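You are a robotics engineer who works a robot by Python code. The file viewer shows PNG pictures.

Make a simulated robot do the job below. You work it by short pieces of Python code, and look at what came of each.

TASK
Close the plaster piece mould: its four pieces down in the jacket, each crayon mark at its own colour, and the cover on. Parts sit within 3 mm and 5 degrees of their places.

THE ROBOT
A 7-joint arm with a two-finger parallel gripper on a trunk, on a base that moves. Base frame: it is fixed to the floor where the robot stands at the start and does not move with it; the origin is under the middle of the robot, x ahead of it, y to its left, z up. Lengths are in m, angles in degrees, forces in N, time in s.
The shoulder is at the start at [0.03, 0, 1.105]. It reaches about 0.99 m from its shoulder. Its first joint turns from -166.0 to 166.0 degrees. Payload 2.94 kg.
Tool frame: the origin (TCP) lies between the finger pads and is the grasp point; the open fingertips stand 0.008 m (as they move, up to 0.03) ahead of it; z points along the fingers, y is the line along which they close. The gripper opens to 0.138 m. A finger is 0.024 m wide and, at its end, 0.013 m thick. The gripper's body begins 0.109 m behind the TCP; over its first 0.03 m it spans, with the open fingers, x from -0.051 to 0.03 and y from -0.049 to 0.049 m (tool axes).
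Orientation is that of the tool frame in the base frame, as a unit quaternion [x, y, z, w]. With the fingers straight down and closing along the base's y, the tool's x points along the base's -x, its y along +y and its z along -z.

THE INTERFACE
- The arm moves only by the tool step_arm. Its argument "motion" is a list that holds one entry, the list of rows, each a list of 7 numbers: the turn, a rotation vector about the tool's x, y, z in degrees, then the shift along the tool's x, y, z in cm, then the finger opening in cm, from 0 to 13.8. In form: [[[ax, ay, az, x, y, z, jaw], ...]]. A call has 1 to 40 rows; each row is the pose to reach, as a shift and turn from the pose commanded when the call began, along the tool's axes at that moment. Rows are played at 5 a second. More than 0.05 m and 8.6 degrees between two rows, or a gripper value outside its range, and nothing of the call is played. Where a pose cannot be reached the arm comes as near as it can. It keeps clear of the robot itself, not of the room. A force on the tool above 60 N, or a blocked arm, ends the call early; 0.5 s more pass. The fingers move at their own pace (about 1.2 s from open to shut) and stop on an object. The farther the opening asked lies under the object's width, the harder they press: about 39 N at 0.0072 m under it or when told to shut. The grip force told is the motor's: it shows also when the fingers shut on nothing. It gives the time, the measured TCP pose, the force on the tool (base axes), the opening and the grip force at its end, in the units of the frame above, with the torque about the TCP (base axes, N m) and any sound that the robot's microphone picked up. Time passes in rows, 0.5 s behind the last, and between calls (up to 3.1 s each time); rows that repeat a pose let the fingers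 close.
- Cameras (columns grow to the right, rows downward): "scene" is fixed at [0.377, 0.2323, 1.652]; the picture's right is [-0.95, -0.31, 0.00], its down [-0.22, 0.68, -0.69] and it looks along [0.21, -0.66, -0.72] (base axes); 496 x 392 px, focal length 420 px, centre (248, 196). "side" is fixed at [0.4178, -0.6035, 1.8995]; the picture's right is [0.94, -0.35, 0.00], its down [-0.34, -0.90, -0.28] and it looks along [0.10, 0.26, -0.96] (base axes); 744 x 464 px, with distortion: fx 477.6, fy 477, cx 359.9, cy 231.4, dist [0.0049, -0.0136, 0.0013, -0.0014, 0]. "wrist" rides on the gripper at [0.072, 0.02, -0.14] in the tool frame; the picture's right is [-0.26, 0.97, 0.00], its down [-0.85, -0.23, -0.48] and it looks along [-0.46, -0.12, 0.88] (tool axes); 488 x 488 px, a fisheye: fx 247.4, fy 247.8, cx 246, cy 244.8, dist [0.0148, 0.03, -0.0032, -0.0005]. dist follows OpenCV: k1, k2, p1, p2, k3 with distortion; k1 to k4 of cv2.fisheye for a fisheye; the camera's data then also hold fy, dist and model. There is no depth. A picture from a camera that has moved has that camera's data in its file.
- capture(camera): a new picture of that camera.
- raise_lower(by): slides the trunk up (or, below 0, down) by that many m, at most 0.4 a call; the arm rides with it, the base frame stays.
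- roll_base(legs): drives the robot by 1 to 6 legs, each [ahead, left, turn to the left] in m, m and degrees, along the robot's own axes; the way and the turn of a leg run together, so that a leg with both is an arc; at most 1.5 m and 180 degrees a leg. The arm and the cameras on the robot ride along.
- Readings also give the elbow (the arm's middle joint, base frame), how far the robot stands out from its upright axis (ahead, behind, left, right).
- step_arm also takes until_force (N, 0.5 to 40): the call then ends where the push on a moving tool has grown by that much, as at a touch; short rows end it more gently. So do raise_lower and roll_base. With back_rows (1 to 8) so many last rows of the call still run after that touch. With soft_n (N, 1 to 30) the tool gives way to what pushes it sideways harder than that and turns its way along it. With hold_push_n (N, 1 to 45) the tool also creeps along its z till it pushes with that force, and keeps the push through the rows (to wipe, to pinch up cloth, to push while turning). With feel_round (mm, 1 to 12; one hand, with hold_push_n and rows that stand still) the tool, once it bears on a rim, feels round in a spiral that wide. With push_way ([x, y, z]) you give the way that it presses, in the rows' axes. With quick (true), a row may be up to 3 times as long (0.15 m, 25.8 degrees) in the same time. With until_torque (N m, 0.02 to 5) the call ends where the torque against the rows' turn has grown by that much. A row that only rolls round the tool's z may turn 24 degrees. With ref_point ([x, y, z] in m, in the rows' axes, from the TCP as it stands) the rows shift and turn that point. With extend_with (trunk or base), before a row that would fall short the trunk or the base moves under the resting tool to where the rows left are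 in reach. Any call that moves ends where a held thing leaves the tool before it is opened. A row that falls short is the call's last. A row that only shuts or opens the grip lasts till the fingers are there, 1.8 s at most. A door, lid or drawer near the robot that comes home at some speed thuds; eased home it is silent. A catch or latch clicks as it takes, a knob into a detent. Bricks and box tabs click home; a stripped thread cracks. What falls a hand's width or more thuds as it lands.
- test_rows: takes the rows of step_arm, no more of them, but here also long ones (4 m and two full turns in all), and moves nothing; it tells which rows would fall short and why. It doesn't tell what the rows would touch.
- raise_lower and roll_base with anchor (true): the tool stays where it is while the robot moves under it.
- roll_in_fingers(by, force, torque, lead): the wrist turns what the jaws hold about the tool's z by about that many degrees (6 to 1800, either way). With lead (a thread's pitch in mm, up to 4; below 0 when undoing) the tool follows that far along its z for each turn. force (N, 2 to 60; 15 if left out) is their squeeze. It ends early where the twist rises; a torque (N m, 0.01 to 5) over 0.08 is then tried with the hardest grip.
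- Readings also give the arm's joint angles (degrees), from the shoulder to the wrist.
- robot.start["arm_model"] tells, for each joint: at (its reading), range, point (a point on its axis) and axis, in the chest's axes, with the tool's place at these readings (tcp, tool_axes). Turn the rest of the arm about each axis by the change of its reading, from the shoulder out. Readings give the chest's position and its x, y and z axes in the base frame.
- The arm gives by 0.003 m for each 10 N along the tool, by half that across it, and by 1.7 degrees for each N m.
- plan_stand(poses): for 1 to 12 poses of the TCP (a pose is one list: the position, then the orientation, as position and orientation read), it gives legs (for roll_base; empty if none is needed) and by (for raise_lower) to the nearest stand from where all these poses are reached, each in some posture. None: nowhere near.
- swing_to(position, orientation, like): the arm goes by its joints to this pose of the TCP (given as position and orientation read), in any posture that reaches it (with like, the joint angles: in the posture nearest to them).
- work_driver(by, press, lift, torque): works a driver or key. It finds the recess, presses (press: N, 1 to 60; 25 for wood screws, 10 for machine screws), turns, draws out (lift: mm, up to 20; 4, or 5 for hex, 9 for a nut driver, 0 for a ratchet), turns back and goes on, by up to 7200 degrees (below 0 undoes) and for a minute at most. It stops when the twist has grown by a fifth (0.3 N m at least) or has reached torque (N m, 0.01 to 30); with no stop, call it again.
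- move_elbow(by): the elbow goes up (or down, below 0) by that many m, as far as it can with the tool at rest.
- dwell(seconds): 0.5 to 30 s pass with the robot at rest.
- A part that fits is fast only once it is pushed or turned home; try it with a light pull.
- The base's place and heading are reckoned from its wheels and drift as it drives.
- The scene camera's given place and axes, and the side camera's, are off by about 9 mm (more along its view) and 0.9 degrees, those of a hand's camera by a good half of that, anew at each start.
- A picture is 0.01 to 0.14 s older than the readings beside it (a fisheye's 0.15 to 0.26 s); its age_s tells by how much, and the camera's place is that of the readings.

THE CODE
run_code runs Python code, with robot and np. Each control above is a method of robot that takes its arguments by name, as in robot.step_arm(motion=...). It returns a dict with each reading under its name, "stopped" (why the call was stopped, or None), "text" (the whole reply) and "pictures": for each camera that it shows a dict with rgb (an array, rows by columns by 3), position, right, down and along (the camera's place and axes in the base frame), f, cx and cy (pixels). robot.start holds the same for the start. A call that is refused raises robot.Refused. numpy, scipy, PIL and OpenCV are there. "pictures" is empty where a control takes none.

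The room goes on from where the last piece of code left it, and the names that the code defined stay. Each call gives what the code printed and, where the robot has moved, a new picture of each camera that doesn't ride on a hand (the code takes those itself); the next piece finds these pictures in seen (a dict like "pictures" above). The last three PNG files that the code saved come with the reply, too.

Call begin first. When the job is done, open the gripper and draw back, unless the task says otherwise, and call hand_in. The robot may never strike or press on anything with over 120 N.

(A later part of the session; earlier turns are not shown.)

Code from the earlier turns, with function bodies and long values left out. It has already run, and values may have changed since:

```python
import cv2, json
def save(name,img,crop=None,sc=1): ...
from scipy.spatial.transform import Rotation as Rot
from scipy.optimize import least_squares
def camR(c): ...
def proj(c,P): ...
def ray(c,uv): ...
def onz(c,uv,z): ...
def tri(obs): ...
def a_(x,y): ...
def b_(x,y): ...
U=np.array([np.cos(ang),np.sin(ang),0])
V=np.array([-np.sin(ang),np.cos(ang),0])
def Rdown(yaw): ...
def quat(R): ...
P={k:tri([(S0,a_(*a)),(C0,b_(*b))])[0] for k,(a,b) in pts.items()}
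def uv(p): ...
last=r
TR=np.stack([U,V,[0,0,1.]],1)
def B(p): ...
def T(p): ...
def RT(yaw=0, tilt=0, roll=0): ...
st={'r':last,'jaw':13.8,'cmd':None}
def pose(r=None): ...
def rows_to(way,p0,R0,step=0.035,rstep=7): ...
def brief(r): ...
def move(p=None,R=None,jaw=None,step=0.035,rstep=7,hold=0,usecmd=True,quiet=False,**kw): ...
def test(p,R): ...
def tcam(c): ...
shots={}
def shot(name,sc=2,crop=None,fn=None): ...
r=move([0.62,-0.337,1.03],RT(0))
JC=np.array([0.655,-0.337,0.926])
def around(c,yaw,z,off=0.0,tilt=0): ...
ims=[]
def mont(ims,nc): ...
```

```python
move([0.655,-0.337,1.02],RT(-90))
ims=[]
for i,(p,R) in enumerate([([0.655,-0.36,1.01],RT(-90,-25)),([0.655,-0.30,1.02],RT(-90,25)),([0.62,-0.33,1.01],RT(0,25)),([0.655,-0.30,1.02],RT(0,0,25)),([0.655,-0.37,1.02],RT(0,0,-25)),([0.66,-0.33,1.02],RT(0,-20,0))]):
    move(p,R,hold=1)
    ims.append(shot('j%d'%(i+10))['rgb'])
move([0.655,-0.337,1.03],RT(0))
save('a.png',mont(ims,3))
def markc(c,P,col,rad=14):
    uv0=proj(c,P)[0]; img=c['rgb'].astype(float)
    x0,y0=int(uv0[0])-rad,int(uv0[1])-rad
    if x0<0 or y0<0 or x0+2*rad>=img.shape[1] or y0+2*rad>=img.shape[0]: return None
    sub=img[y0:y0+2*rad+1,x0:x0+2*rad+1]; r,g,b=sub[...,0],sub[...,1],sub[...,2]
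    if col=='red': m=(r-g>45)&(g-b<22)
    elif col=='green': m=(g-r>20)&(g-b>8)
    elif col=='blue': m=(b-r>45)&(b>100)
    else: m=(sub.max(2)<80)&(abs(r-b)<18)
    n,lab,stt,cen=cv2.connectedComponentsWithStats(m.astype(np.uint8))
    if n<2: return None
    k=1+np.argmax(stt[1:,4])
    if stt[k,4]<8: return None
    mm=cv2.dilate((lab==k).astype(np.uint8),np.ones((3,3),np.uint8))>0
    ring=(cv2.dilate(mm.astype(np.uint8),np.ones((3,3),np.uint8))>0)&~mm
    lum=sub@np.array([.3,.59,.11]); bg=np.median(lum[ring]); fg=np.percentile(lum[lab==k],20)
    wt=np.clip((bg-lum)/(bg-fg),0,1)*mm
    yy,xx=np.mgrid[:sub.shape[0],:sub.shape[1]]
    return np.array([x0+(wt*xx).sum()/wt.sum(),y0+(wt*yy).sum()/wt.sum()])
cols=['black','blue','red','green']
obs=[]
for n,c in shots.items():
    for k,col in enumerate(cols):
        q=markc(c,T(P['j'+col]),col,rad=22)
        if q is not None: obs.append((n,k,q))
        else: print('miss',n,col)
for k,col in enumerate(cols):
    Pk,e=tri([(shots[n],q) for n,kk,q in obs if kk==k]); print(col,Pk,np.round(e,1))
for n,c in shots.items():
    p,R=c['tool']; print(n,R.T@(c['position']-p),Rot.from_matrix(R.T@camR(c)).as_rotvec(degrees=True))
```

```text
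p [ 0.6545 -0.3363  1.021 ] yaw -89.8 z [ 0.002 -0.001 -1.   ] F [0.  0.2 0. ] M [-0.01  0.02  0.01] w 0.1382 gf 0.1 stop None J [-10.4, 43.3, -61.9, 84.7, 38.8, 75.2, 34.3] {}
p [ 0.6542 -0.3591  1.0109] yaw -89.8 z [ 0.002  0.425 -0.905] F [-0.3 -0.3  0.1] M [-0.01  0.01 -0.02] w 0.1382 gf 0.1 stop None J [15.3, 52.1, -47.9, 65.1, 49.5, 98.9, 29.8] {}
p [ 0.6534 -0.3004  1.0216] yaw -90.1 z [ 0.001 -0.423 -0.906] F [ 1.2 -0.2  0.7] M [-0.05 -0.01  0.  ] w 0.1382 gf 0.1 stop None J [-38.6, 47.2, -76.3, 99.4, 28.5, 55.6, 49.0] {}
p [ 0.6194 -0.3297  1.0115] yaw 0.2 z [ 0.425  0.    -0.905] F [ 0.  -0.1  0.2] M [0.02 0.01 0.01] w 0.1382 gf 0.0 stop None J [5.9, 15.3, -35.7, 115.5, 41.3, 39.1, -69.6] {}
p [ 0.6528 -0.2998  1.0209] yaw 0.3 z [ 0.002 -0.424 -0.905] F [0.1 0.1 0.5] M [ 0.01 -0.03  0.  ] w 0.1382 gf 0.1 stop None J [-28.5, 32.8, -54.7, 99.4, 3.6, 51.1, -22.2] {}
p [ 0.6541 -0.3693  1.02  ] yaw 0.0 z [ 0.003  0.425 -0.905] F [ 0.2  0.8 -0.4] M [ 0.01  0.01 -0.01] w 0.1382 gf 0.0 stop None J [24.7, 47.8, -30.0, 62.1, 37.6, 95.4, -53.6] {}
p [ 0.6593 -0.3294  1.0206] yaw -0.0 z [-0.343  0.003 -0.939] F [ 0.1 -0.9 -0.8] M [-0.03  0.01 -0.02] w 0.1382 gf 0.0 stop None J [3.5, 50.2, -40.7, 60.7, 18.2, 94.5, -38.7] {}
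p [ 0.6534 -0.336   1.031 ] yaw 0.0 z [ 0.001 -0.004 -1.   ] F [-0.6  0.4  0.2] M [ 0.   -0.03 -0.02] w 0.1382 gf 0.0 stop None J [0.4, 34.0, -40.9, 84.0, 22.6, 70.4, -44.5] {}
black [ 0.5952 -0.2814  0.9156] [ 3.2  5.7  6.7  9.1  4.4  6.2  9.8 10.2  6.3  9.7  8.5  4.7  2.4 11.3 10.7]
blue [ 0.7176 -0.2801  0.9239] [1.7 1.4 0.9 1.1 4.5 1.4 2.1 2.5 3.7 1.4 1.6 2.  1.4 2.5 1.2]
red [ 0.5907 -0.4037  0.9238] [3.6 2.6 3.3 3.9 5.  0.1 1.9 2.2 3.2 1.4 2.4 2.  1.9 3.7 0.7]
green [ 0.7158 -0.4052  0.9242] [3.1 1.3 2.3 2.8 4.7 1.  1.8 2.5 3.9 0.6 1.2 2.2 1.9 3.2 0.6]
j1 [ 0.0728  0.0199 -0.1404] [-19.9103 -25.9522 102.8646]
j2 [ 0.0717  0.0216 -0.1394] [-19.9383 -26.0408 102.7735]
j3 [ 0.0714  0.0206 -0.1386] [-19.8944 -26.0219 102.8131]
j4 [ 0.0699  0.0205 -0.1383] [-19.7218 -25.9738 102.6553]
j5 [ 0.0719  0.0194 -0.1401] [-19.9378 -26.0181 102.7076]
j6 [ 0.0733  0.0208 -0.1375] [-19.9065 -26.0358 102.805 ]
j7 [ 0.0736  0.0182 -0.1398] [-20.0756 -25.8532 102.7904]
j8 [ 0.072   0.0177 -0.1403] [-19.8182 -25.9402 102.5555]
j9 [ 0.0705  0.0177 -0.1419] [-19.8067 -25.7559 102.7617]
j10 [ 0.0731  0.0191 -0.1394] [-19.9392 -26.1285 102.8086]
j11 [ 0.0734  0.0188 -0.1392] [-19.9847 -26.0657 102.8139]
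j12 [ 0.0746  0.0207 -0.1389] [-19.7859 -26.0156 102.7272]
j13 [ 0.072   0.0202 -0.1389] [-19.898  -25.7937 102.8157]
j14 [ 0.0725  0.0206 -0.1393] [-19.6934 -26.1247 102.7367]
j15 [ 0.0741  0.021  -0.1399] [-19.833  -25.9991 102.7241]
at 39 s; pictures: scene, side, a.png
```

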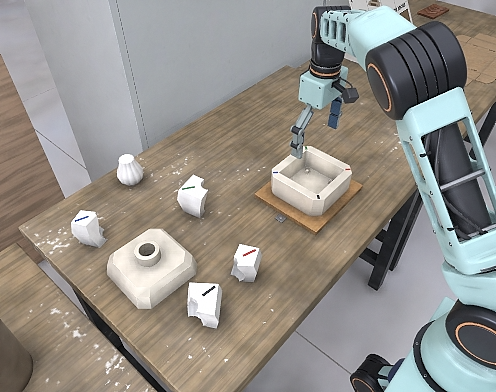

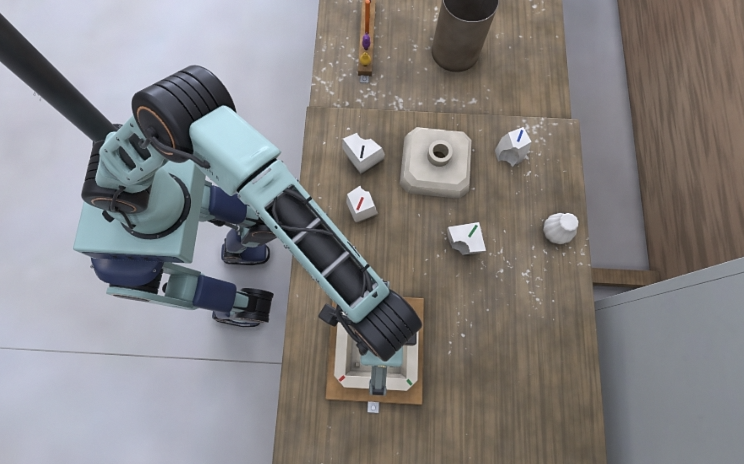

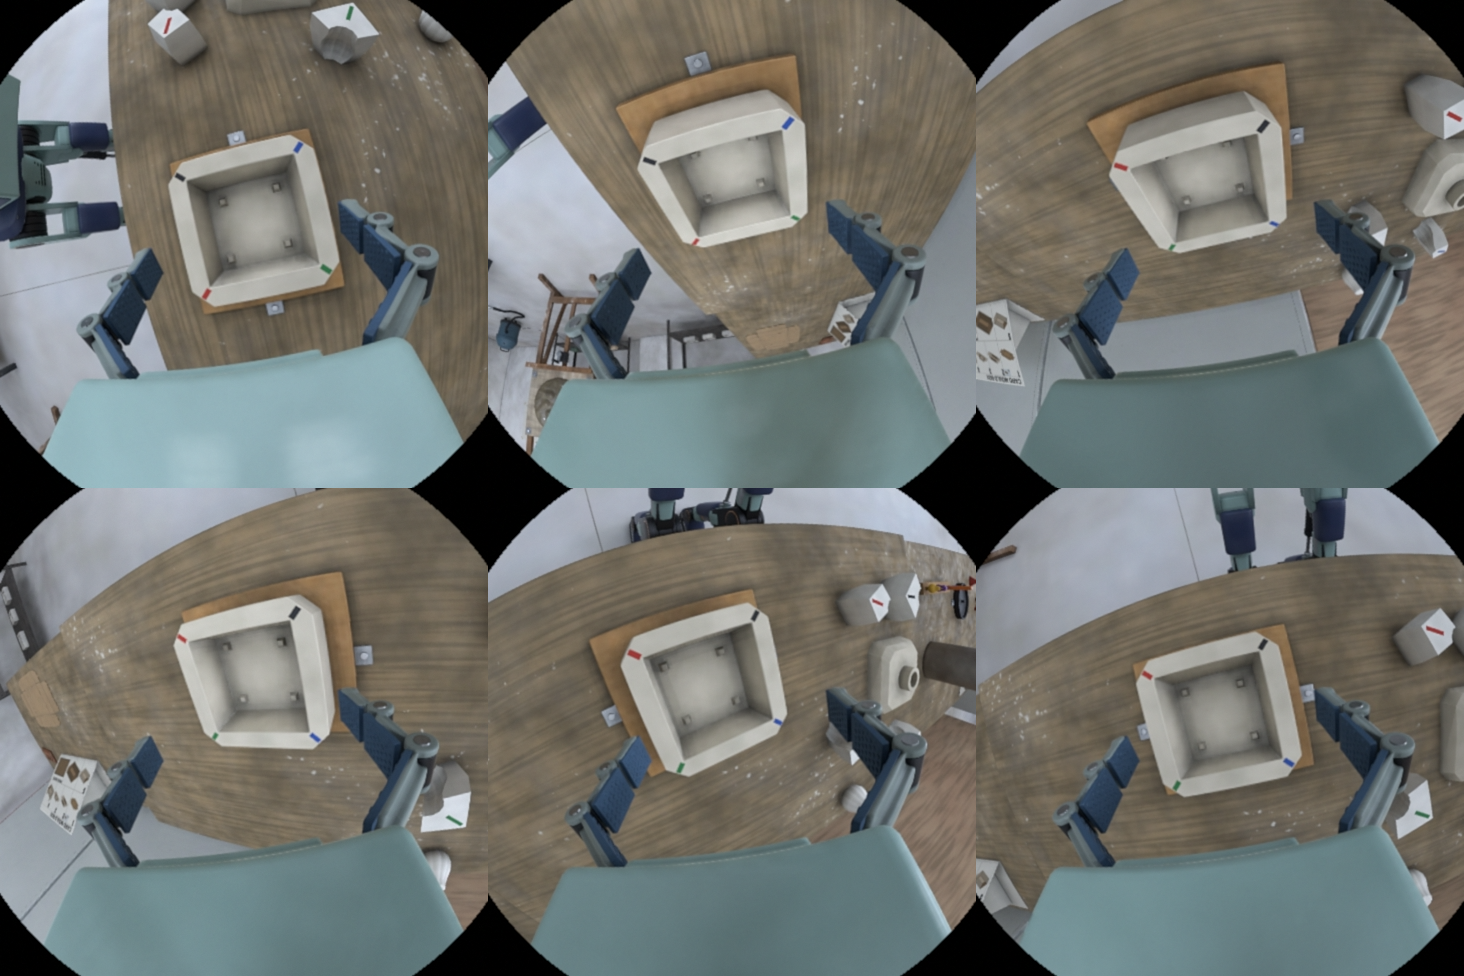

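```python
def markc(c,P,col,rad=16):
    uv0=proj(c,P)[0]; img=c['rgb'].astype(float)
    x0,y0=int(uv0[0])-rad,int(uv0[1])-rad
    if x0<0 or y0<0 or x0+2*rad>=img.shape[1] or y0+2*rad>=img.shape[0]: return None
    sub=img[y0:y0+2*rad+1,x0:x0+2*rad+1]; r,g,b=sub[...,0],sub[...,1],sub[...,2]
    if col=='red': m=(r-g>45)&(g-b<22)
    elif col=='green': m=(g-r>20)&(g-b>8)
    elif col=='blue': m=(b-r>45)&(b>100)
    else: m=(sub.max(2)<85)&(b-r>-4)&(b-r<22)
    n,lab,stt,cen=cv2.connectedComponentsWithStats(m.astype(np.uint8))
    ks=[k for k in range(1,n) if stt[k,4]>=8]
    if not ks: return None
    k=min(ks,key=lambda k:np.linalg.norm(cen[k]-rad))
    mm=cv2.dilate((lab==k).astype(np.uint8),np.ones((3,3),np.uint8))>0
    ring=(cv2.dilate(mm.astype(np.uint8),np.ones((3,3),np.uint8))>0)&~mm
    lum=sub@np.array([.3,.59,.11]); bg=np.median(lum[ring]); fg=np.percentile(lum[lab==k],20)
    wt=np.clip((bg-lum)/(bg-fg),0,1)*mm
    yy,xx=np.mgrid[:sub.shape[0],:sub.shape[1]]
    return np.array([x0+(wt*xx).sum()/wt.sum(),y0+(wt*yy).sum()/wt.sum()])
M0=np.array([[.5905,-.279,.924],[.7176,-.280,.924],[.5907,-.4037,.924],[.7158,-.4052,.924]])
obs=[]
for n,c in shots.items():
    for k,col in enumerate(cols):
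        q=markc(c,M0[k],col)
        if q is not None: obs.append((n,k,q))
        else: print('miss',n,col)
HE_t=np.array([.072,.02,-.14]); HE_R=Rot.from_rotvec([-19.87,-25.99,102.75],degrees=True).as_matrix()
def mk(c,pos,R):
    c=dict(c); c['position']=pos; c['right'],c['down'],c['along']=R[:,0],R[:,1],R[:,2]; return c
def corr(c,x,mode):
    if mode=='cam': p,R=c['position'],camR(c)
    elif mode=='tool':
        pt,Rt=c['tool']; p,R=pt+Rt@HE_t,Rt@HE_R
    else:
        pt,Rt=c['tool']; p=(pt+Rt@HE_t+c['position'])/2; R=Rot.from_matrix([Rt@HE_R,camR(c)]).mean().as_matrix()
    return mk(c,p+R@x[:3],R@Rot.from_rotvec(x[3:6]).as_matrix())
for mode in ('cam','tool','avg'):
    def f(x):
        M=x[6:].reshape(4,3); cc={n:corr(c,x,mode) for n,c in shots.items()}
        return np.concatenate([proj(cc[n],M[k])[0]-q for n,k,q in obs])
    so=least_squares(f,np.r_[np.zeros(6),M0.ravel()],loss='soft_l1')
    print(mode,'rms',np.sqrt((so.fun**2).mean()),'t',HE_R@so.x[:3],'r',np.degrees(so.x[3:6])); print(so.x[6:].reshape(4,3))
    print(np.round(so.fun.reshape(-1,8),1))
```

```text
cam rms 0.6807132354464214 t [ 0.0052  0.0008 -0.0109] r [-0.0107  0.544   0.1676]
[[ 0.5886 -0.2737  0.9205]
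 [ 0.7223 -0.2751  0.9207]
 [ 0.5869 -0.4073  0.9206]
 [ 0.7207 -0.4091  0.9202]]
[[ 0.8 -1.   0.8 -1.   1.2 -0.6  1.1 -0.7]
 [-1.1 -0.8 -0.5 -1.  -0.8 -0.6 -0.3 -0.7]
 [-0.2  1.6 -1.   1.6  0.4 -0.2 -1.6  0.1]
 [-0.1  0.4 -0.1  0.8 -0.1  0.2 -0.3  0. ]
 [ 0.   0.1 -0.   0.2  0.1 -0.4 -0.4  0. ]
 [ 0.1  0.1  0.1  0.1  0.   0.3  0.1  0.2]
 [ 0.8  0.5  0.1  0.6  0.8  0.1 -0.3 -0.3]
 [ 0.3  0.1  0.1  0.3  0.1 -0.3 -0.5 -0.1]
 [ 0.2 -0.4  0.4 -0.8 -0.1 -0.8  0.1 -0.4]
 [-0.7  0.9 -1.   0.5 -0.2  0.7 -0.6  0.3]
 [-0.3 -0.2 -0.2 -0.7  0.1 -0.  -0.2 -0.5]
 [ 0.4  1.   0.3  1.6 -0.6  1.3 -0.2  1.8]
 [ 1.4 -0.3  1.7  0.3  0.7  0.1  1.1  0.2]
 [ 0.7 -0.7  0.8 -0.5  0.6 -1.   0.7 -0.3]
 [-1.5  0.2 -1.1 -0.2 -0.9  0.3 -1.1  0.2]]
tool rms 0.7120547371108849 t [ 0.0035  0.0005 -0.0085] r [ 0.0632  0.4799 -0.2867]
[[ 0.5899 -0.2763  0.9222]
 [ 0.7216 -0.277   0.922 ]
 [ 0.5893 -0.4078  0.9225]
 [ 0.7206 -0.4085  0.9224]]
[[ 0.3 -0.2  0.1 -0.1  0.7  0.1  0.6 -0.1]
 [ 0.3  0.   0.3 -0.   0.4  0.1  0.8  0. ]
 [-0.6  1.6 -1.8  1.2  0.1  0.  -1.5 -0.1]
 [-0.2 -0.   0.2 -0.  -0.5  0.3  0.3  0.4]
 [-1.1  0.1 -0.9  0.6 -0.7  0.1 -1.2  0.3]
 [ 1.6 -0.2  0.3 -0.4  1.5 -0.9  0.8 -0.8]
 [ 0.6 -0.1  0.3 -0.1  0.7  0.   0.2  0. ]
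 [-0.2  0.8 -0.6  0.3  0.2  0.5 -0.5 -0.1]
 [-0.2  0.8 -0.5 -0.9  0.8  0.5  0.6 -0.9]
 [-0.6  0.9 -0.7  1.1 -0.4  0.9 -0.7  0.5]
 [ 0.6 -0.1 -0.2  0.1  0.7  0.  -0.   0.2]
 [-0.8 -0.6 -0.4  0.1 -0.8 -0.3 -0.4  0.3]
 [ 0.7  0.2  0.9  0.1  1.3  0.4  1.3 -0. ]
 [ 0.6 -0.7  0.3 -0.6  0.6 -1.   0.7 -0.5]
 [-1.8 -1.2 -1.5 -1.1 -1.5 -0.9 -1.6 -0.7]]
avg rms 0.6072572042449771 t [ 0.0044  0.0007 -0.0094] r [ 0.016   0.5288 -0.1229]
[[ 0.5892 -0.2751  0.9212]
 [ 0.7218 -0.2761  0.9212]
 [ 0.5882 -0.4076  0.9214]
 [ 0.7207 -0.4087  0.9212]]
[[ 0.5 -0.5  0.4 -0.5  0.9 -0.2  0.8 -0.4]
 [-0.3 -0.4 -0.1 -0.5 -0.2 -0.2  0.2 -0.3]
 [-0.4  1.6 -1.4  1.4  0.3 -0.1 -1.6  0. ]
 [-0.2  0.2  0.1  0.4 -0.3  0.2 -0.   0.3]
 [-0.4  0.1 -0.4  0.4 -0.2 -0.2 -0.8  0.1]
 [ 0.9 -0.1  0.2 -0.1  0.7 -0.3  0.4 -0.3]
 [ 0.7  0.2  0.2  0.3  0.7  0.  -0.  -0.1]
 [ 0.   0.5 -0.3  0.3  0.1  0.1 -0.5 -0.1]
 [-0.   0.2 -0.1 -0.8  0.3 -0.1  0.3 -0.6]
 [-0.7  1.  -0.9  0.9 -0.3  0.8 -0.7  0.5]
 [ 0.1 -0.2 -0.2 -0.3  0.4 -0.1 -0.1 -0.1]
 [-0.2  0.2 -0.   0.8 -0.7  0.4 -0.3  1. ]
 [ 1.1  0.   1.3  0.2  1.1  0.3  1.2  0.1]
 [ 0.6 -0.7  0.5 -0.5  0.6 -1.   0.7 -0.4]
 [-1.7 -0.4 -1.3 -0.6 -1.2 -0.2 -1.4 -0.2]]
at 39 s; pictures: none, as the robot has not moved
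```

```python
HX=so.x[:6].copy()
def cam(n): return corr(shots[n],HX,'avg')
def rect(c,P,size=0.14,N=480,up=None):
    # virtual pinhole view centred on P, covering size metres
    P=np.asarray(P,float); d=P-c['position']; L=np.linalg.norm(d); d/=L
    if up is None:
        up=np.array([0,0,1.]) if abs(d[2])<0.97 else -camR(c)[:,1]
    rt=np.cross(d,up); rt/=np.linalg.norm(rt); dn=np.cross(d,rt); f=N*L/size
    yy,xx=np.mgrid[:N,:N]; cc=(N-1)/2
    D=d+((xx.ravel()-cc)/f)[:,None]*rt+((yy.ravel()-cc)/f)[:,None]*dn
    m=proj(c,c['position']+D).astype(np.float32)
    img=cv2.remap(c['rgb'],m[:,0].reshape(N,N),m[:,1].reshape(N,N),cv2.INTER_CUBIC)
    return dict(rgb=img,position=c['position'],right=rt,down=dn,along=d,f=f,cx=cc,cy=cc)
PC={'red':np.array([0.605,-0.03,0.885]),'black':np.array([0.605,0.088,0.885]),'green':np.array([0.835,-0.10,0.885]),'blue':np.array([0.94,0.125,0.885]),'cover':np.array([0.779,0.098,0.885])}
move([0.62,-0.1,1.03],RT(0))
names=[]
for i,(p,R) in enumerate([([0.66,-0.01,0.965],RT(0)),([0.66,0.10,0.965],RT(0)),([0.57,0.09,0.965],RT(0,15)),([0.57,-0.03,0.965],RT(0,15)),([0.60,-0.07,0.965],RT(70,15)),([0.64,-0.05,0.965],RT(120,10))]):
    move(p,R,hold=1); shot('p%d'%i); names.append('p%d'%i)
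save('a.png',mont([rect(cam(n),PC['red'])['rgb'] for n in names],3))
save('b.png',mont([rect(cam(n),PC['black'])['rgb'] for n in names],3))
```

```text
p [ 0.6197 -0.1005  1.0284] yaw -0.2 z [-0.    -0.008 -1.   ] F [ 0.3 -0.2  0. ] M [ 0.04 -0.01 -0.02] w 0.1382 gf 0.0 stop None J [-33.5, 17.6, -41.9, 106.1, 12.8, 61.3, -13.7] {}
p [ 0.6563 -0.0079  0.9655] yaw 0.0 z [ 0.    -0.002 -1.   ] F [-0.9  0.1  0.5] M [-0.01 -0.01  0.  ] w 0.1382 gf 0.1 stop None J [-36.4, 28.6, -35.1, 102.1, 19.4, 55.6, -7.0] {}
p [0.6572 0.1012 0.9673] yaw -0.1 z [ 0.    -0.002 -1.   ] F [ 0.6  0.9 -0.4] M [-0.01  0.02  0.  ] w 0.1382 gf 0.1 stop None J [-45.9, 32.4, -33.5, 95.4, 20.1, 58.4, 5.4] {}
p [0.5675 0.092  0.9674] yaw -0.1 z [ 0.259  0.001 -0.966] F [ 0.3 -0.2  0. ] M [-0.01  0.03 -0.02] w 0.1382 gf 0.1 stop None J [-67.6, 11.9, -42.1, 126.2, 2.7, 31.4, 24.4] {}
p [ 0.5685 -0.0292  0.9651] yaw 0.0 z [ 0.259 -0.    -0.966] F [ 0.4  0.1 -0.2] M [-0.02 -0.02  0.  ] w 0.1382 gf 0.0 stop None J [-53.0, 5.5, -45.1, 133.4, 3.9, 27.8, 4.6] {}
p [ 0.5985 -0.0692  0.965 ] yaw 70.2 z [ 0.087  0.244 -0.966] F [-0.5  0.7  0.1] M [-0.02 -0.03  0.04] w 0.1382 gf 0.0 stop None J [-21.4, 16.8, -32.9, 119.3, 32.4, 48.8, -103.2] {}
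p [ 0.6383 -0.05    0.9645] yaw 120.2 z [-0.087  0.15  -0.985] F [ 0.4  0.2 -0.5] M [ 0.02  0.02 -0.01] w 0.1382 gf 0.1 stop None J [-18.1, 26.5, -24.1, 102.3, 21.7, 60.9, -137.0] {}
at 50 s; pictures: scene, side, a.png, b.png
```

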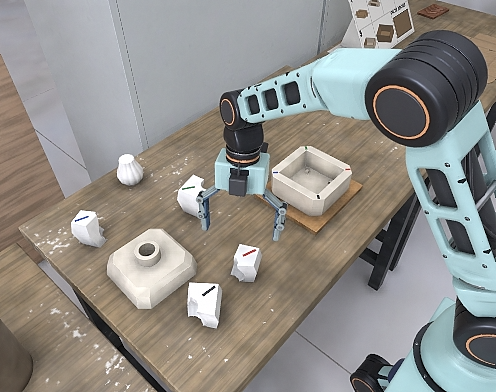

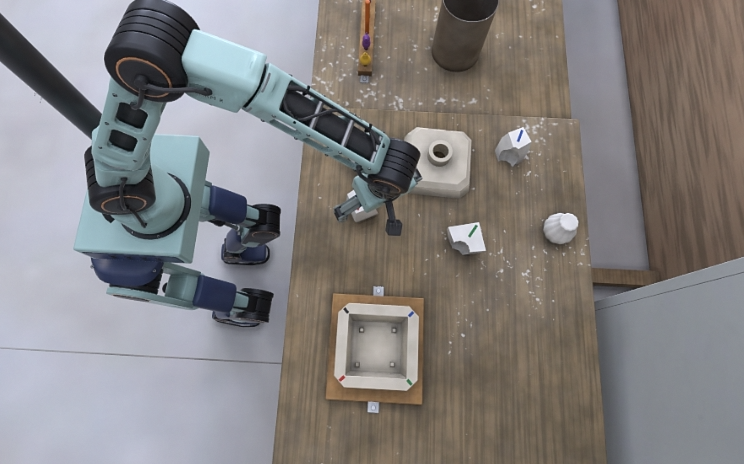

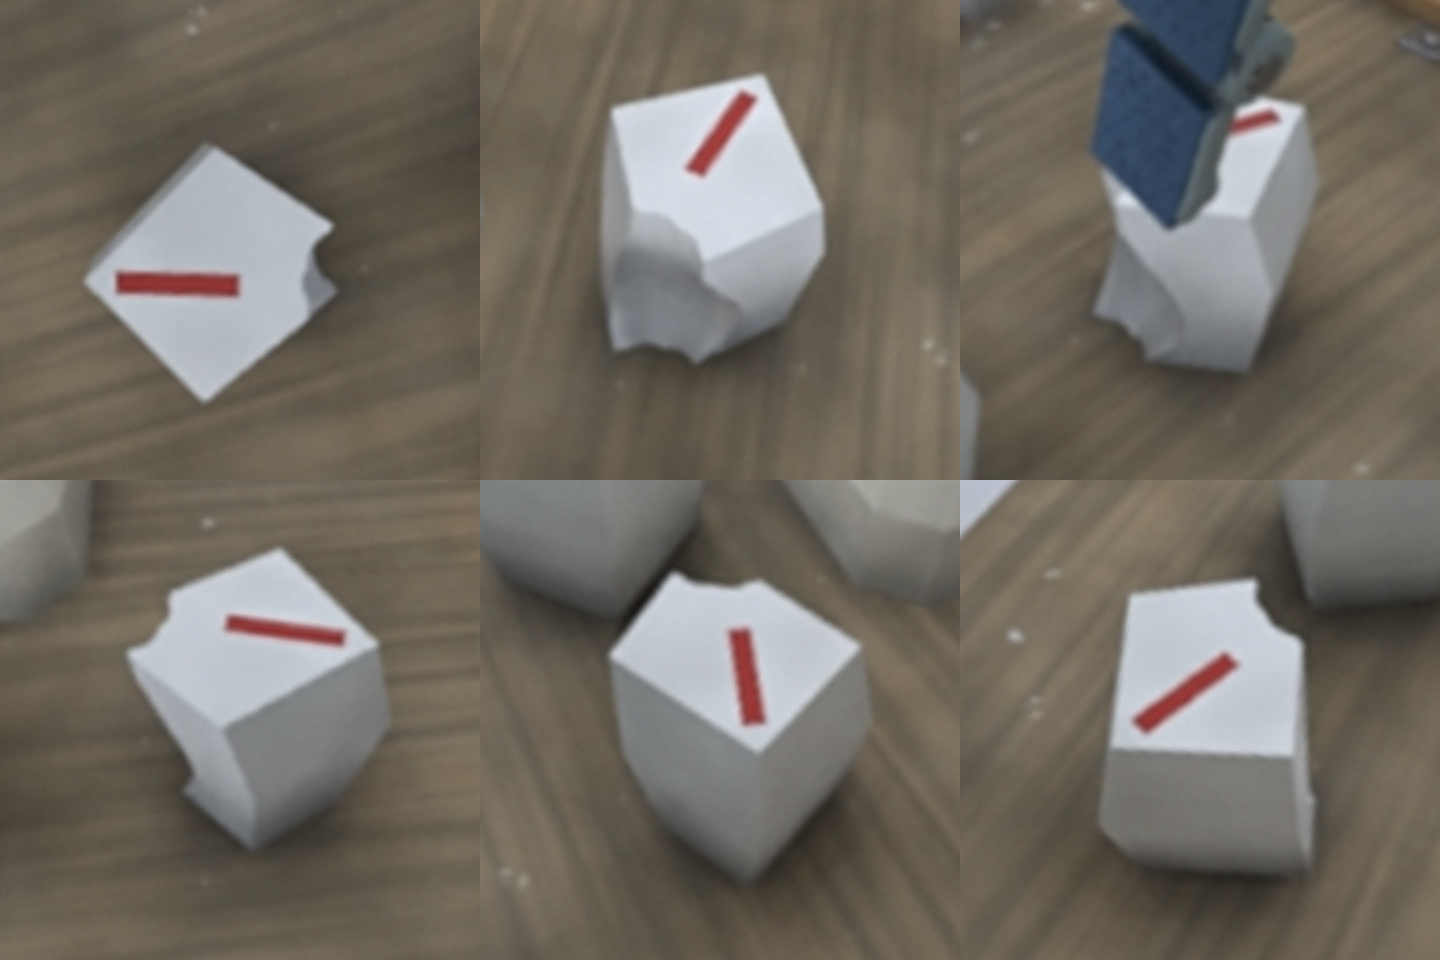

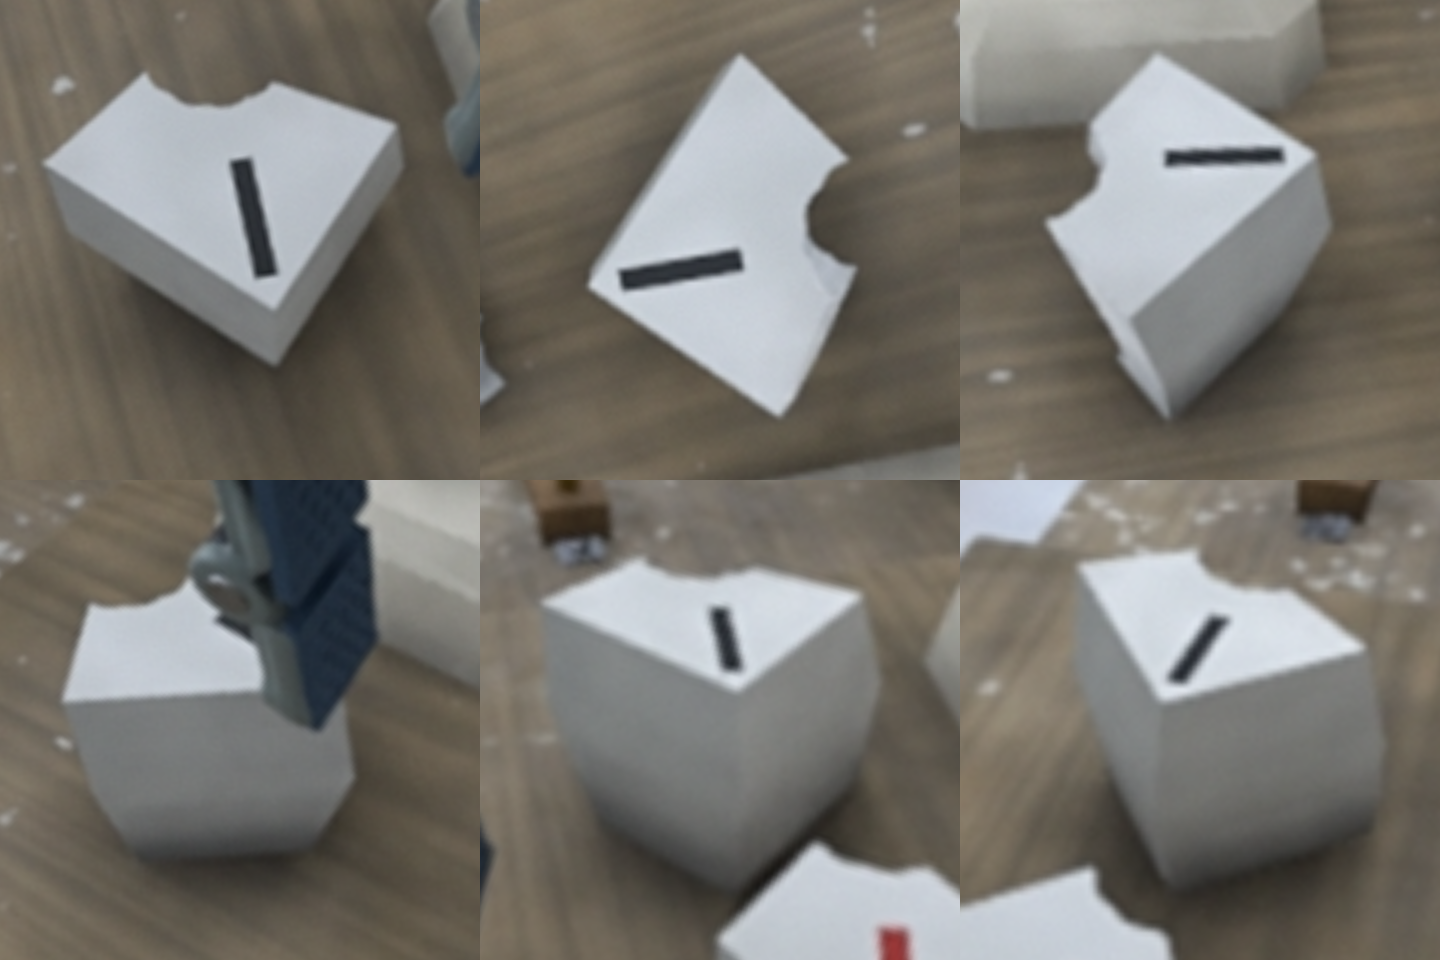

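```python
move([0.62,0.0,0.99],RT(20))
names=[]
for i,(p,R) in enumerate([([0.57,0.0,0.965],RT(-50,10)),([0.60,0.02,0.965],RT(-90,15)),([0.64,0.01,0.965],RT(-135,10)),([0.65,-0.03,0.965],RT(-180,10)),([0.65,0.09,0.965],RT(-180,10)),([0.63,0.14,0.965],RT(-125,15)),([0.60,0.14,0.965],RT(-90,15)),([0.56,0.12,0.965],RT(-45,15))]):
    move(p,R,hold=1); shot('p%d'%(i+6)); names.append('p%d'%(i+6))
save('a.png',mont([rect(cam(n),PC['red'])['rgb'] for n in names],4))
save('b.png',mont([rect(cam(n),PC['black'])['rgb'] for n in names],4))
```

```text
p [ 0.6182 -0.0002  0.9913] yaw 20.0 z [-0.003  0.001 -1.   ] F [0.1 0.2 0.3] M [0.06 0.01 0.  ] w 0.1382 gf 0.0 stop None J [-50.7, 24.4, -49.2, 107.7, 21.7, 57.8, -28.3] {}
p [ 0.5683 -0.0001  0.9652] yaw -49.9 z [ 0.116 -0.133 -0.984] F [ 0.1  0.5 -0.7] M [0.03 0.03 0.  ] w 0.1382 gf 0.0 stop None J [-80.9, 28.1, -74.4, 123.3, 26.1, 45.7, 41.3] {}
p [0.5988 0.0198 0.9654] yaw -90.0 z [ 0.002 -0.262 -0.965] F [ 0.1  0.3 -0.8] M [ 0.   -0.05 -0.01] w 0.1382 gf 0.0 stop None J [-76.8, 47.6, -76.5, 108.9, 35.0, 63.3, 77.5] {}
p [0.6376 0.0105 0.9647] yaw -134.8 z [-0.121 -0.124 -0.985] F [-0.2 -0.6 -0.2] M [ 0.01 -0.02  0.  ] w 0.1382 gf 0.1 stop None J [-62.6, 55.8, -77.3, 96.7, 46.7, 79.1, 110.7] {}
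p [ 0.6486 -0.0282  0.9662] yaw -179.8 z [-0.172 -0.004 -0.985] F [-0.1 -0.  -0.4] M [-0.01  0.03  0.01] w 0.1382 gf 0.0 stop None J [-53.4, 60.4, -80.7, 94.1, 54.6, 88.0, 144.5] {}
p [0.6482 0.0916 0.965 ] yaw -179.8 z [-0.174 -0.006 -0.985] F [0.2 1.3 0.5] M [-0.    0.03  0.01] w 0.1382 gf 0.2 stop None J [-62.7, 62.6, -80.0, 88.0, 58.2, 91.4, 158.9] {}
p [0.6294 0.1405 0.9651] yaw -125.0 z [-0.151 -0.213 -0.965] F [0.5 0.6 0.2] M [ 0.05 -0.01  0.01] w 0.1382 gf 0.1 stop None J [-70.5, 60.9, -74.2, 83.4, 45.5, 87.2, 120.0] {}
p [0.5988 0.1405 0.965 ] yaw -90.0 z [ 0.002 -0.255 -0.967] F [-0.4  0.1 -0.1] M [ 0.01 -0.01 -0.01] w 0.1382 gf 0.0 stop None J [-81.9, 53.4, -73.5, 96.7, 38.2, 72.3, 90.7] {}
p [0.5581 0.1192 0.9664] yaw -44.7 z [ 0.185 -0.18  -0.966] F [0.1 0.6 0.1] M [ 0.01  0.01 -0.04] w 0.1382 gf 0.0 stop None J [-94.7, 36.7, -72.9, 116.8, 28.1, 48.8, 53.1] {}
at 69 s; pictures: scene, side, a.png, b.png
```

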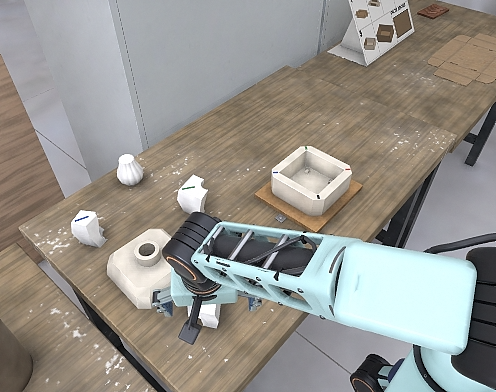

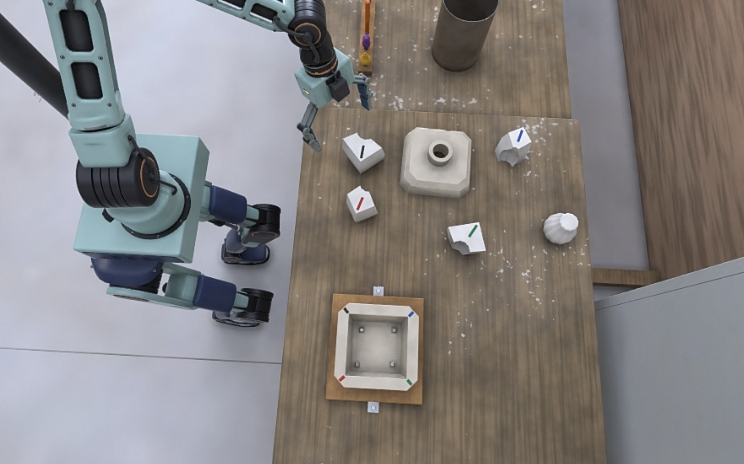

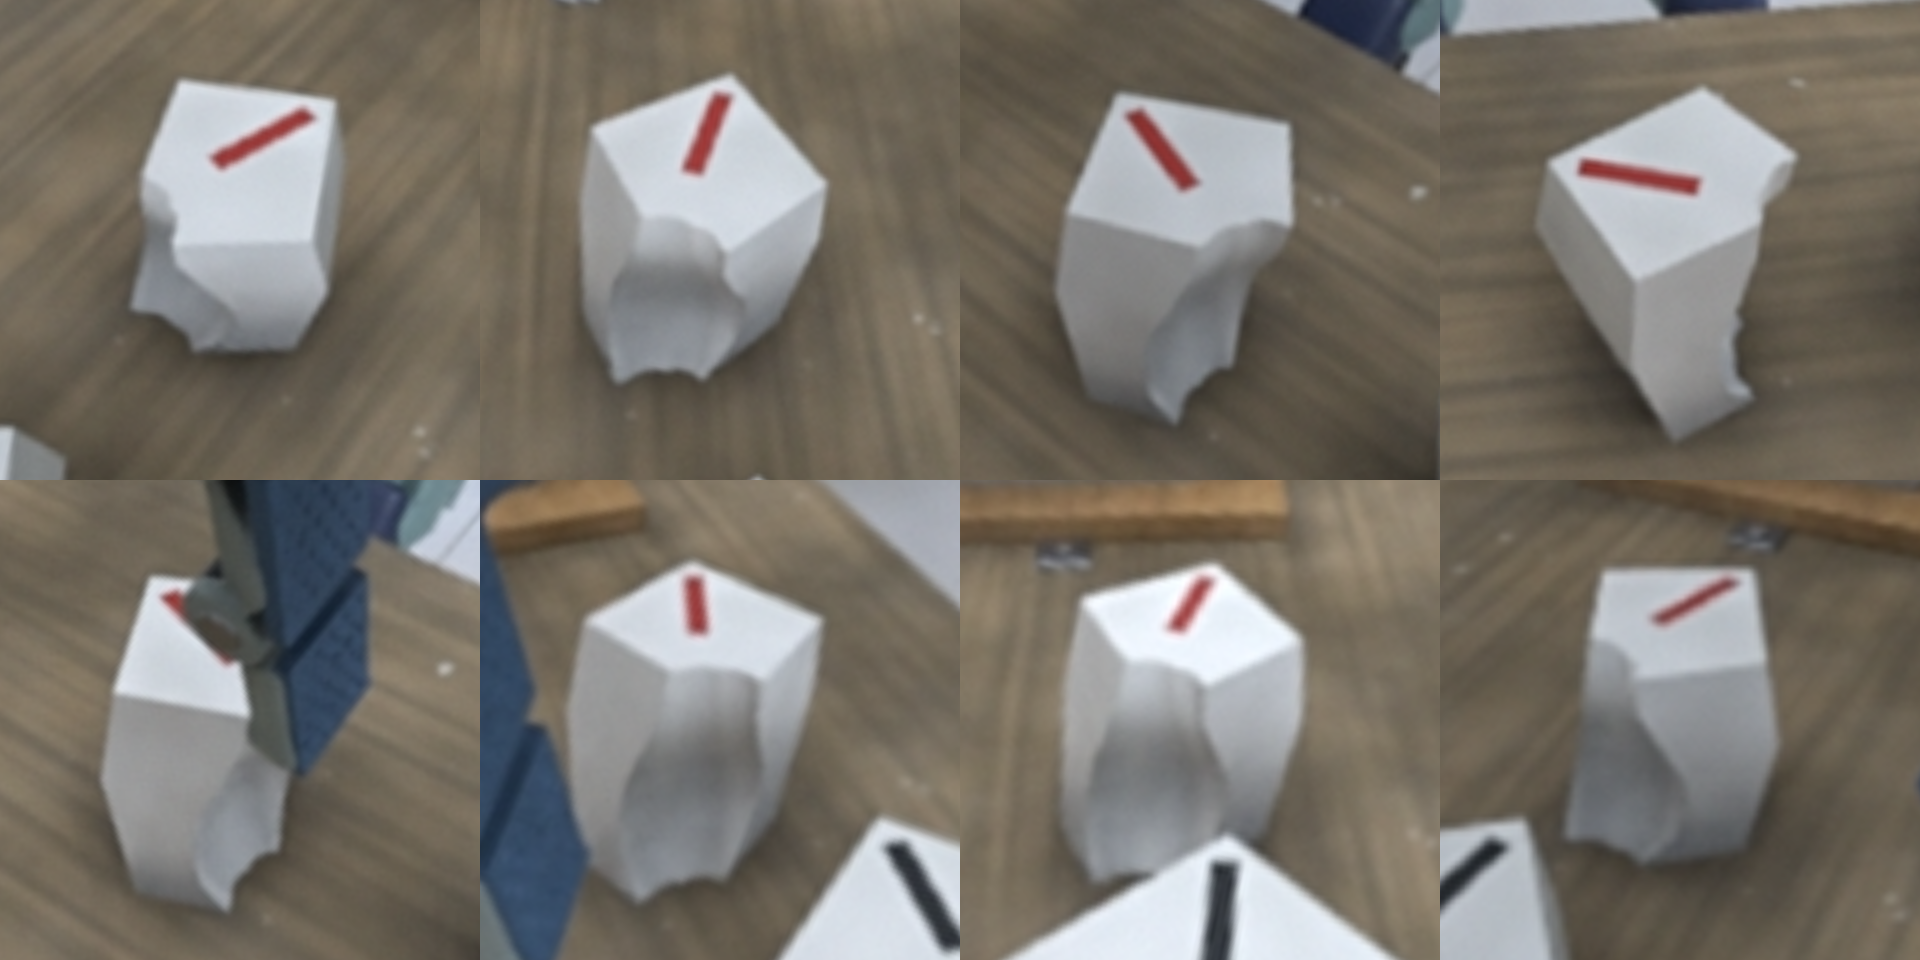

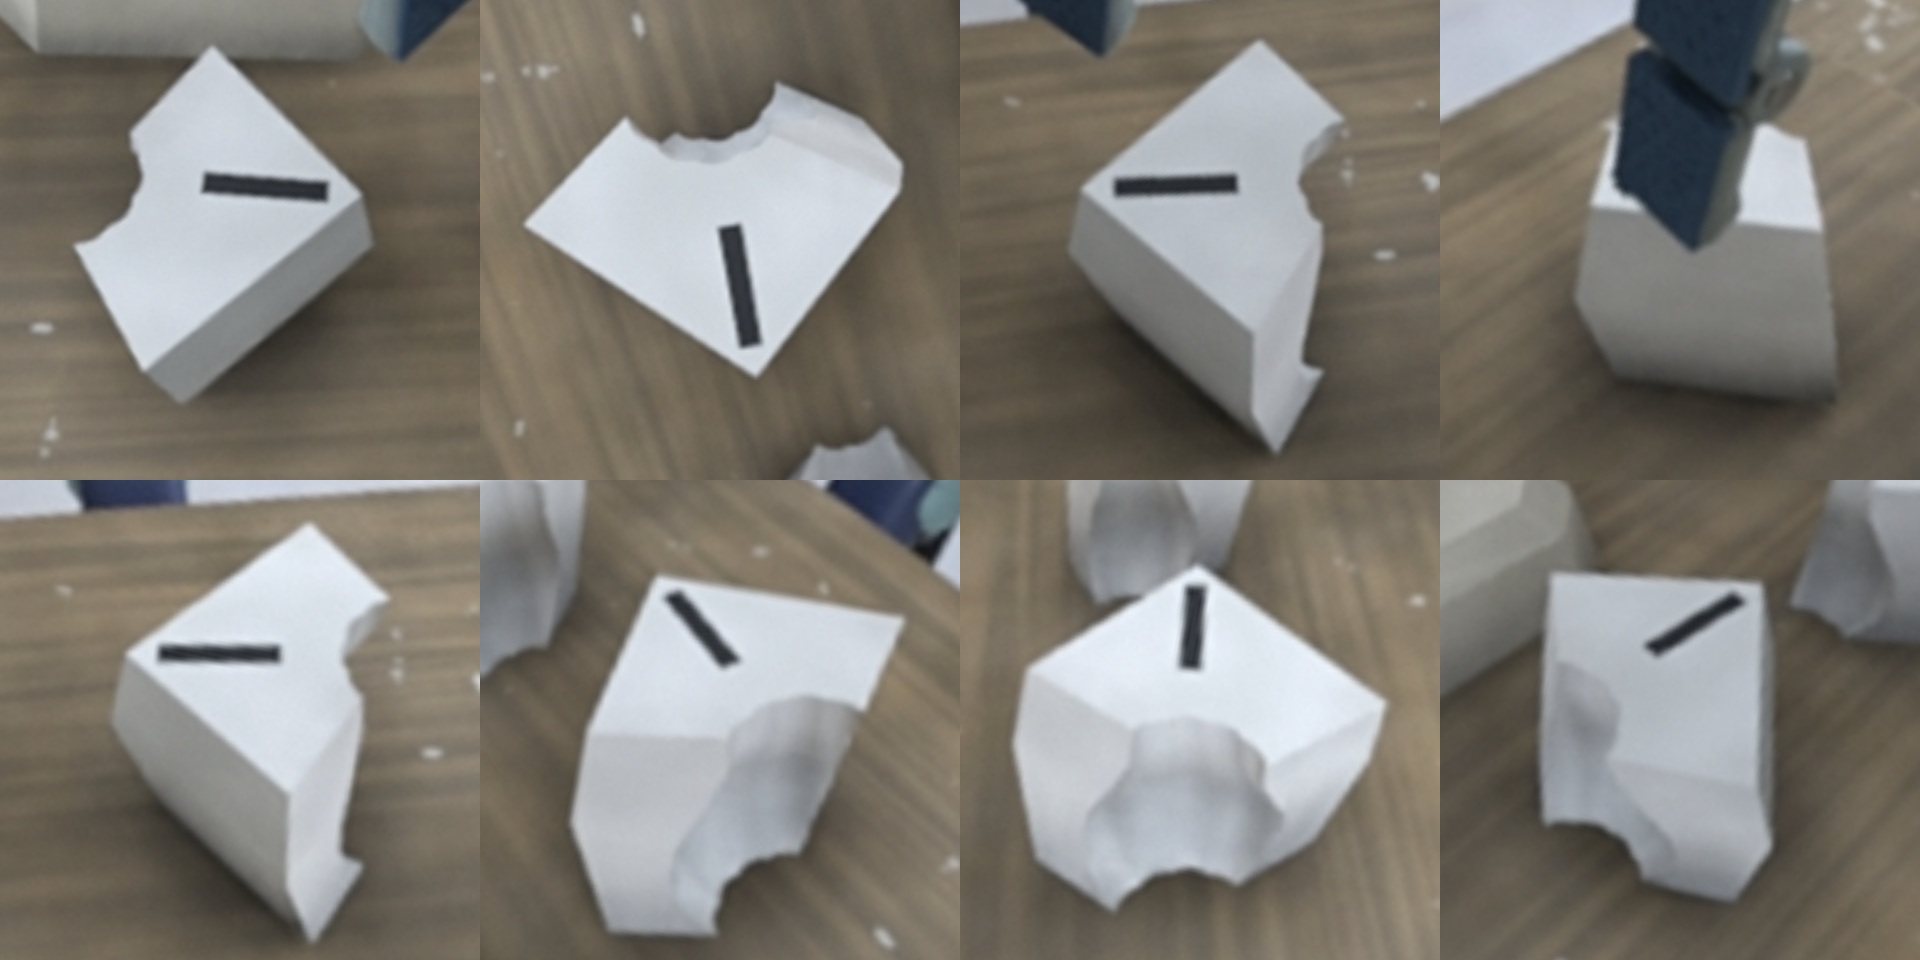

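```python
move([0.62,0.0,1.02],RT(0))
r=robot.move_elbow(by=0.2); st['r']=r; brief(r); print(r['elbow'])
st['cmd']=None
cand=[([0.80,-0.10,0.97],RT(0,15)),([0.88,-0.10,0.97],RT(0,10)),([0.82,-0.14,0.97],RT(60,15)),([0.83,-0.12,0.97],RT(110,0,15)),([0.82,-0.05,0.97],RT(-60,15)),([0.83,-0.06,0.97],RT(-110,0,-10)),([0.74,0.08,0.98],RT(0,15)),([0.88,0.10,0.975],RT(10,25)),([0.93,0.12,0.975],RT(15,30)),([0.90,0.07,0.975],RT(60,20,20)),([0.9,0.16,0.975],RT(-40,20,-20))]
for p,R in cand: print(p,R[:,2],test(p,R))
```

```text
p [ 0.6194 -0.0005  1.0198] yaw 0.1 z [ 0.003  0.005 -1.   ] F [0.3 0.5 0.9] M [0.01 0.01 0.03] w 0.1382 gf 0.1 stop None J [-56.3, 24.1, -56.9, 105.8, 23.1, 62.3, -9.9] {}
p [ 0.6196 -0.0006  1.0196] yaw 0.0 z [ 0.002  0.002 -1.   ] F [-0.2  0.5  0.2] M [-0.03  0.02 -0.01] w 0.1382 gf 0.1 stop None J [-32.5, 16.7, -25.8, 105.6, 8.5, 59.4, 2.9] {}
[0.2663, -0.1407, 1.4403]
[0.8, -0.1, 0.97] [ 0.2588  0.     -0.9659] every row is in reach
[0.88, -0.1, 0.97] [ 0.1736  0.     -0.9848] every row is in reach
[0.82, -0.14, 0.97] [ 0.1294  0.2241 -0.9659] every row is in reach
[0.83, -0.12, 0.97] [ 0.2432  0.0885 -0.9659] every row is in reach
[0.82, -0.05, 0.97] [ 0.1294 -0.2241 -0.9659] every row is in reach
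[0.83, -0.06, 0.97] [ 0.1632 -0.0594 -0.9848] every row is in reach
[0.74, 0.08, 0.98] [ 0.2588  0.     -0.9659] every row is in reach
[0.88, 0.1, 0.975] [ 0.4162  0.0734 -0.9063] every row is in reach
[0.93, 0.12, 0.975] [ 0.483   0.1294 -0.866 ] every row is in reach
[0.9, 0.07, 0.975] [ 0.4569  0.1073 -0.883 ] every row is in reach
[0.9, 0.16, 0.975] [ 0.466   0.0554 -0.883 ] every row is in reach
at 72 s; pictures: scene, side
```

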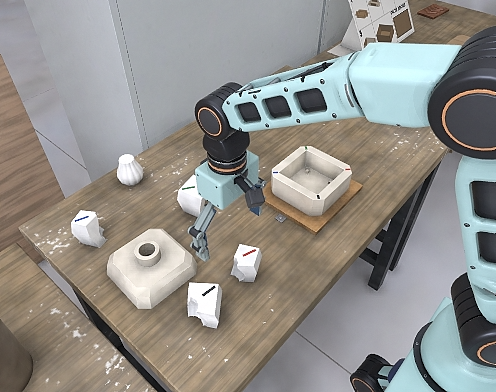

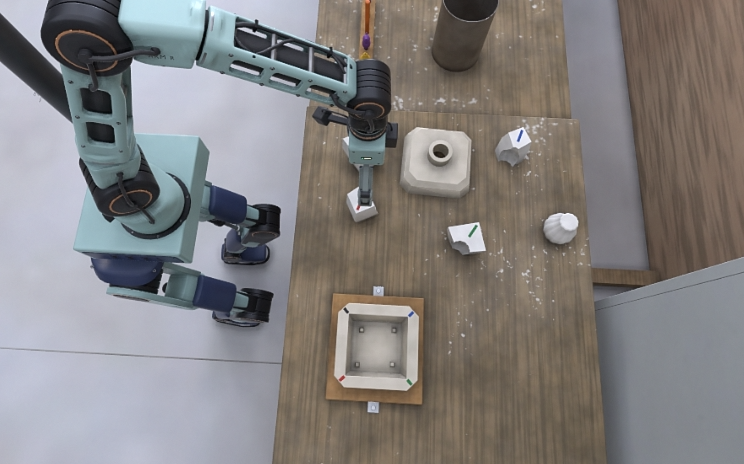

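```python
names=[]
for i,(p,R) in enumerate(cand[:6]):
    p=list(p); p[2]=0.975
    move(p,R,hold=1); shot('g%d'%i); names.append('g%d'%i)
move([0.76,0.0,1.0],RT(0,10))
for i,(p,R) in enumerate(cand[6:]):
    p=list(p); p[2]=0.985
    move(p,R,hold=1); shot('b%d'%i)
move([0.76,0.0,1.02],RT(0,10))
save('a.png',mont([rect(cam(n),PC['green'])['rgb'] for n in names],3))
save('b.png',mont([rect(cam(n),PC['blue'])['rgb'] for n in ['g4','b0','b1','b2','b3','b4']],3))
save('c.png',mont([rect(cam(n),PC['cover'],0.22)['rgb'] for n in ['p1','g4','b0','b1','b3','b4']],3))
```

```text
p [ 0.7989 -0.0973  0.9748] yaw 0.2 z [ 0.251  0.    -0.968] F [-1.1  0.5  0. ] M [-0.   -0.02 -0.02] w 0.1382 gf 0.2 stop None J [-13.4, 35.9, -21.8, 85.7, 18.6, 47.0, -14.6] {}
p [ 0.8792 -0.0977  0.9741] yaw -0.1 z [ 0.169 -0.008 -0.986] F [-0.5 -0.3  0.1] M [-0.04 -0.01 -0.02] w 0.1382 gf 0.1 stop None J [-8.2, 53.6, -20.8, 52.6, 18.4, 66.5, -9.6] {}
p [ 0.8179 -0.1377  0.9757] yaw 60.3 z [ 0.127  0.218 -0.968] F [-0.   0.3  0.2] M [-0.01  0.01  0.  ] w 0.1382 gf 0.0 stop None J [8.7, 44.8, -3.3, 66.6, 17.9, 65.0, -79.0] {}
p [ 0.8273 -0.1176  0.975 ] yaw 110.1 z [ 0.242  0.088 -0.966] F [-0.8  0.5  0.2] M [-0.01 -0.    0.01] w 0.1382 gf 0.0 stop None J [8.7, 39.8, 5.0, 75.8, 4.4, 51.2, -118.3] {}
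p [ 0.8183 -0.0484  0.9746] yaw -60.1 z [ 0.127 -0.223 -0.966] F [ 0.3 -0.1 -1. ] M [0.02 0.04 0.  ] w 0.1382 gf 0.1 stop None J [-33.4, 51.7, -46.0, 68.6, 23.6, 64.3, 53.0] {}
p [ 0.8289 -0.0585  0.9747] yaw -110.1 z [ 0.161 -0.058 -0.985] F [-0.2  0.5  0.5] M [ 0.01  0.04 -0.01] w 0.1382 gf 0.1 stop None J [-30.9, 52.4, -51.1, 69.7, 39.4, 65.3, 91.6] {}
p [0.7596 0.0006 0.9997] yaw 0.3 z [ 0.169 -0.001 -0.986] F [ 0.6 -0.2 -0.5] M [-0.02 -0.02 -0.03] w 0.1382 gf 0.2 stop None J [-30.4, 33.6, -30.8, 86.7, 19.2, 54.9, -5.3] {}
p [0.7385 0.0819 0.9863] yaw 0.0 z [ 0.257 -0.001 -0.966] F [-0.3  0.3 -0.4] M [0.01 0.01 0.  ] w 0.1382 gf 0.1 stop None J [-41.6, 31.4, -31.1, 93.9, 16.5, 45.0, 5.4] {}
p [0.8774 0.0993 0.9863] yaw 10.1 z [ 0.413  0.072 -0.908] F [ 1.2 -1.1  0.8] M [0.01 0.01 0.04] w 0.1382 gf 0.1 stop None J [-29.5, 45.9, -24.2, 69.6, 21.8, 43.5, -7.5] {}
p [0.9284 0.1204 0.9846] yaw 15.0 z [ 0.48   0.125 -0.868] F [-0.2 -0.3 -0.1] M [-0.   -0.02  0.  ] w 0.1382 gf 0.0 stop None J [-25.6, 52.0, -20.5, 59.2, 23.0, 42.0, -12.0] {}
p [0.8997 0.0708 0.9843] yaw 53.0 z [ 0.457  0.108 -0.883] F [-1.1 -0.  -1. ] M [ 0.01  0.02 -0.01] w 0.1382 gf 0.2 stop None J [-19.0, 44.6, -12.0, 70.3, 14.6, 38.3, -53.8] {}
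p [0.8993 0.1616 0.9859] yaw -32.8 z [ 0.461  0.056 -0.885] F [-0.1 -0.5  0.3] M [0.01 0.01 0.  ] w 0.1382 gf 0.1 stop None J [-39.4, 53.9, -37.4, 61.2, 31.9, 46.1, 40.9] {}
p [0.7582 0.0025 1.0199] yaw 0.4 z [ 0.176 -0.003 -0.984] F [-0.2 -0.1 -0.2] M [-0.03 -0.   -0.03] w 0.1382 gf 0.1 stop None J [-31.8, 32.4, -32.6, 85.7, 19.0, 57.2, -5.0] {}
at 102 s; pictures: scene, side, a.png, b.png, c.png
```

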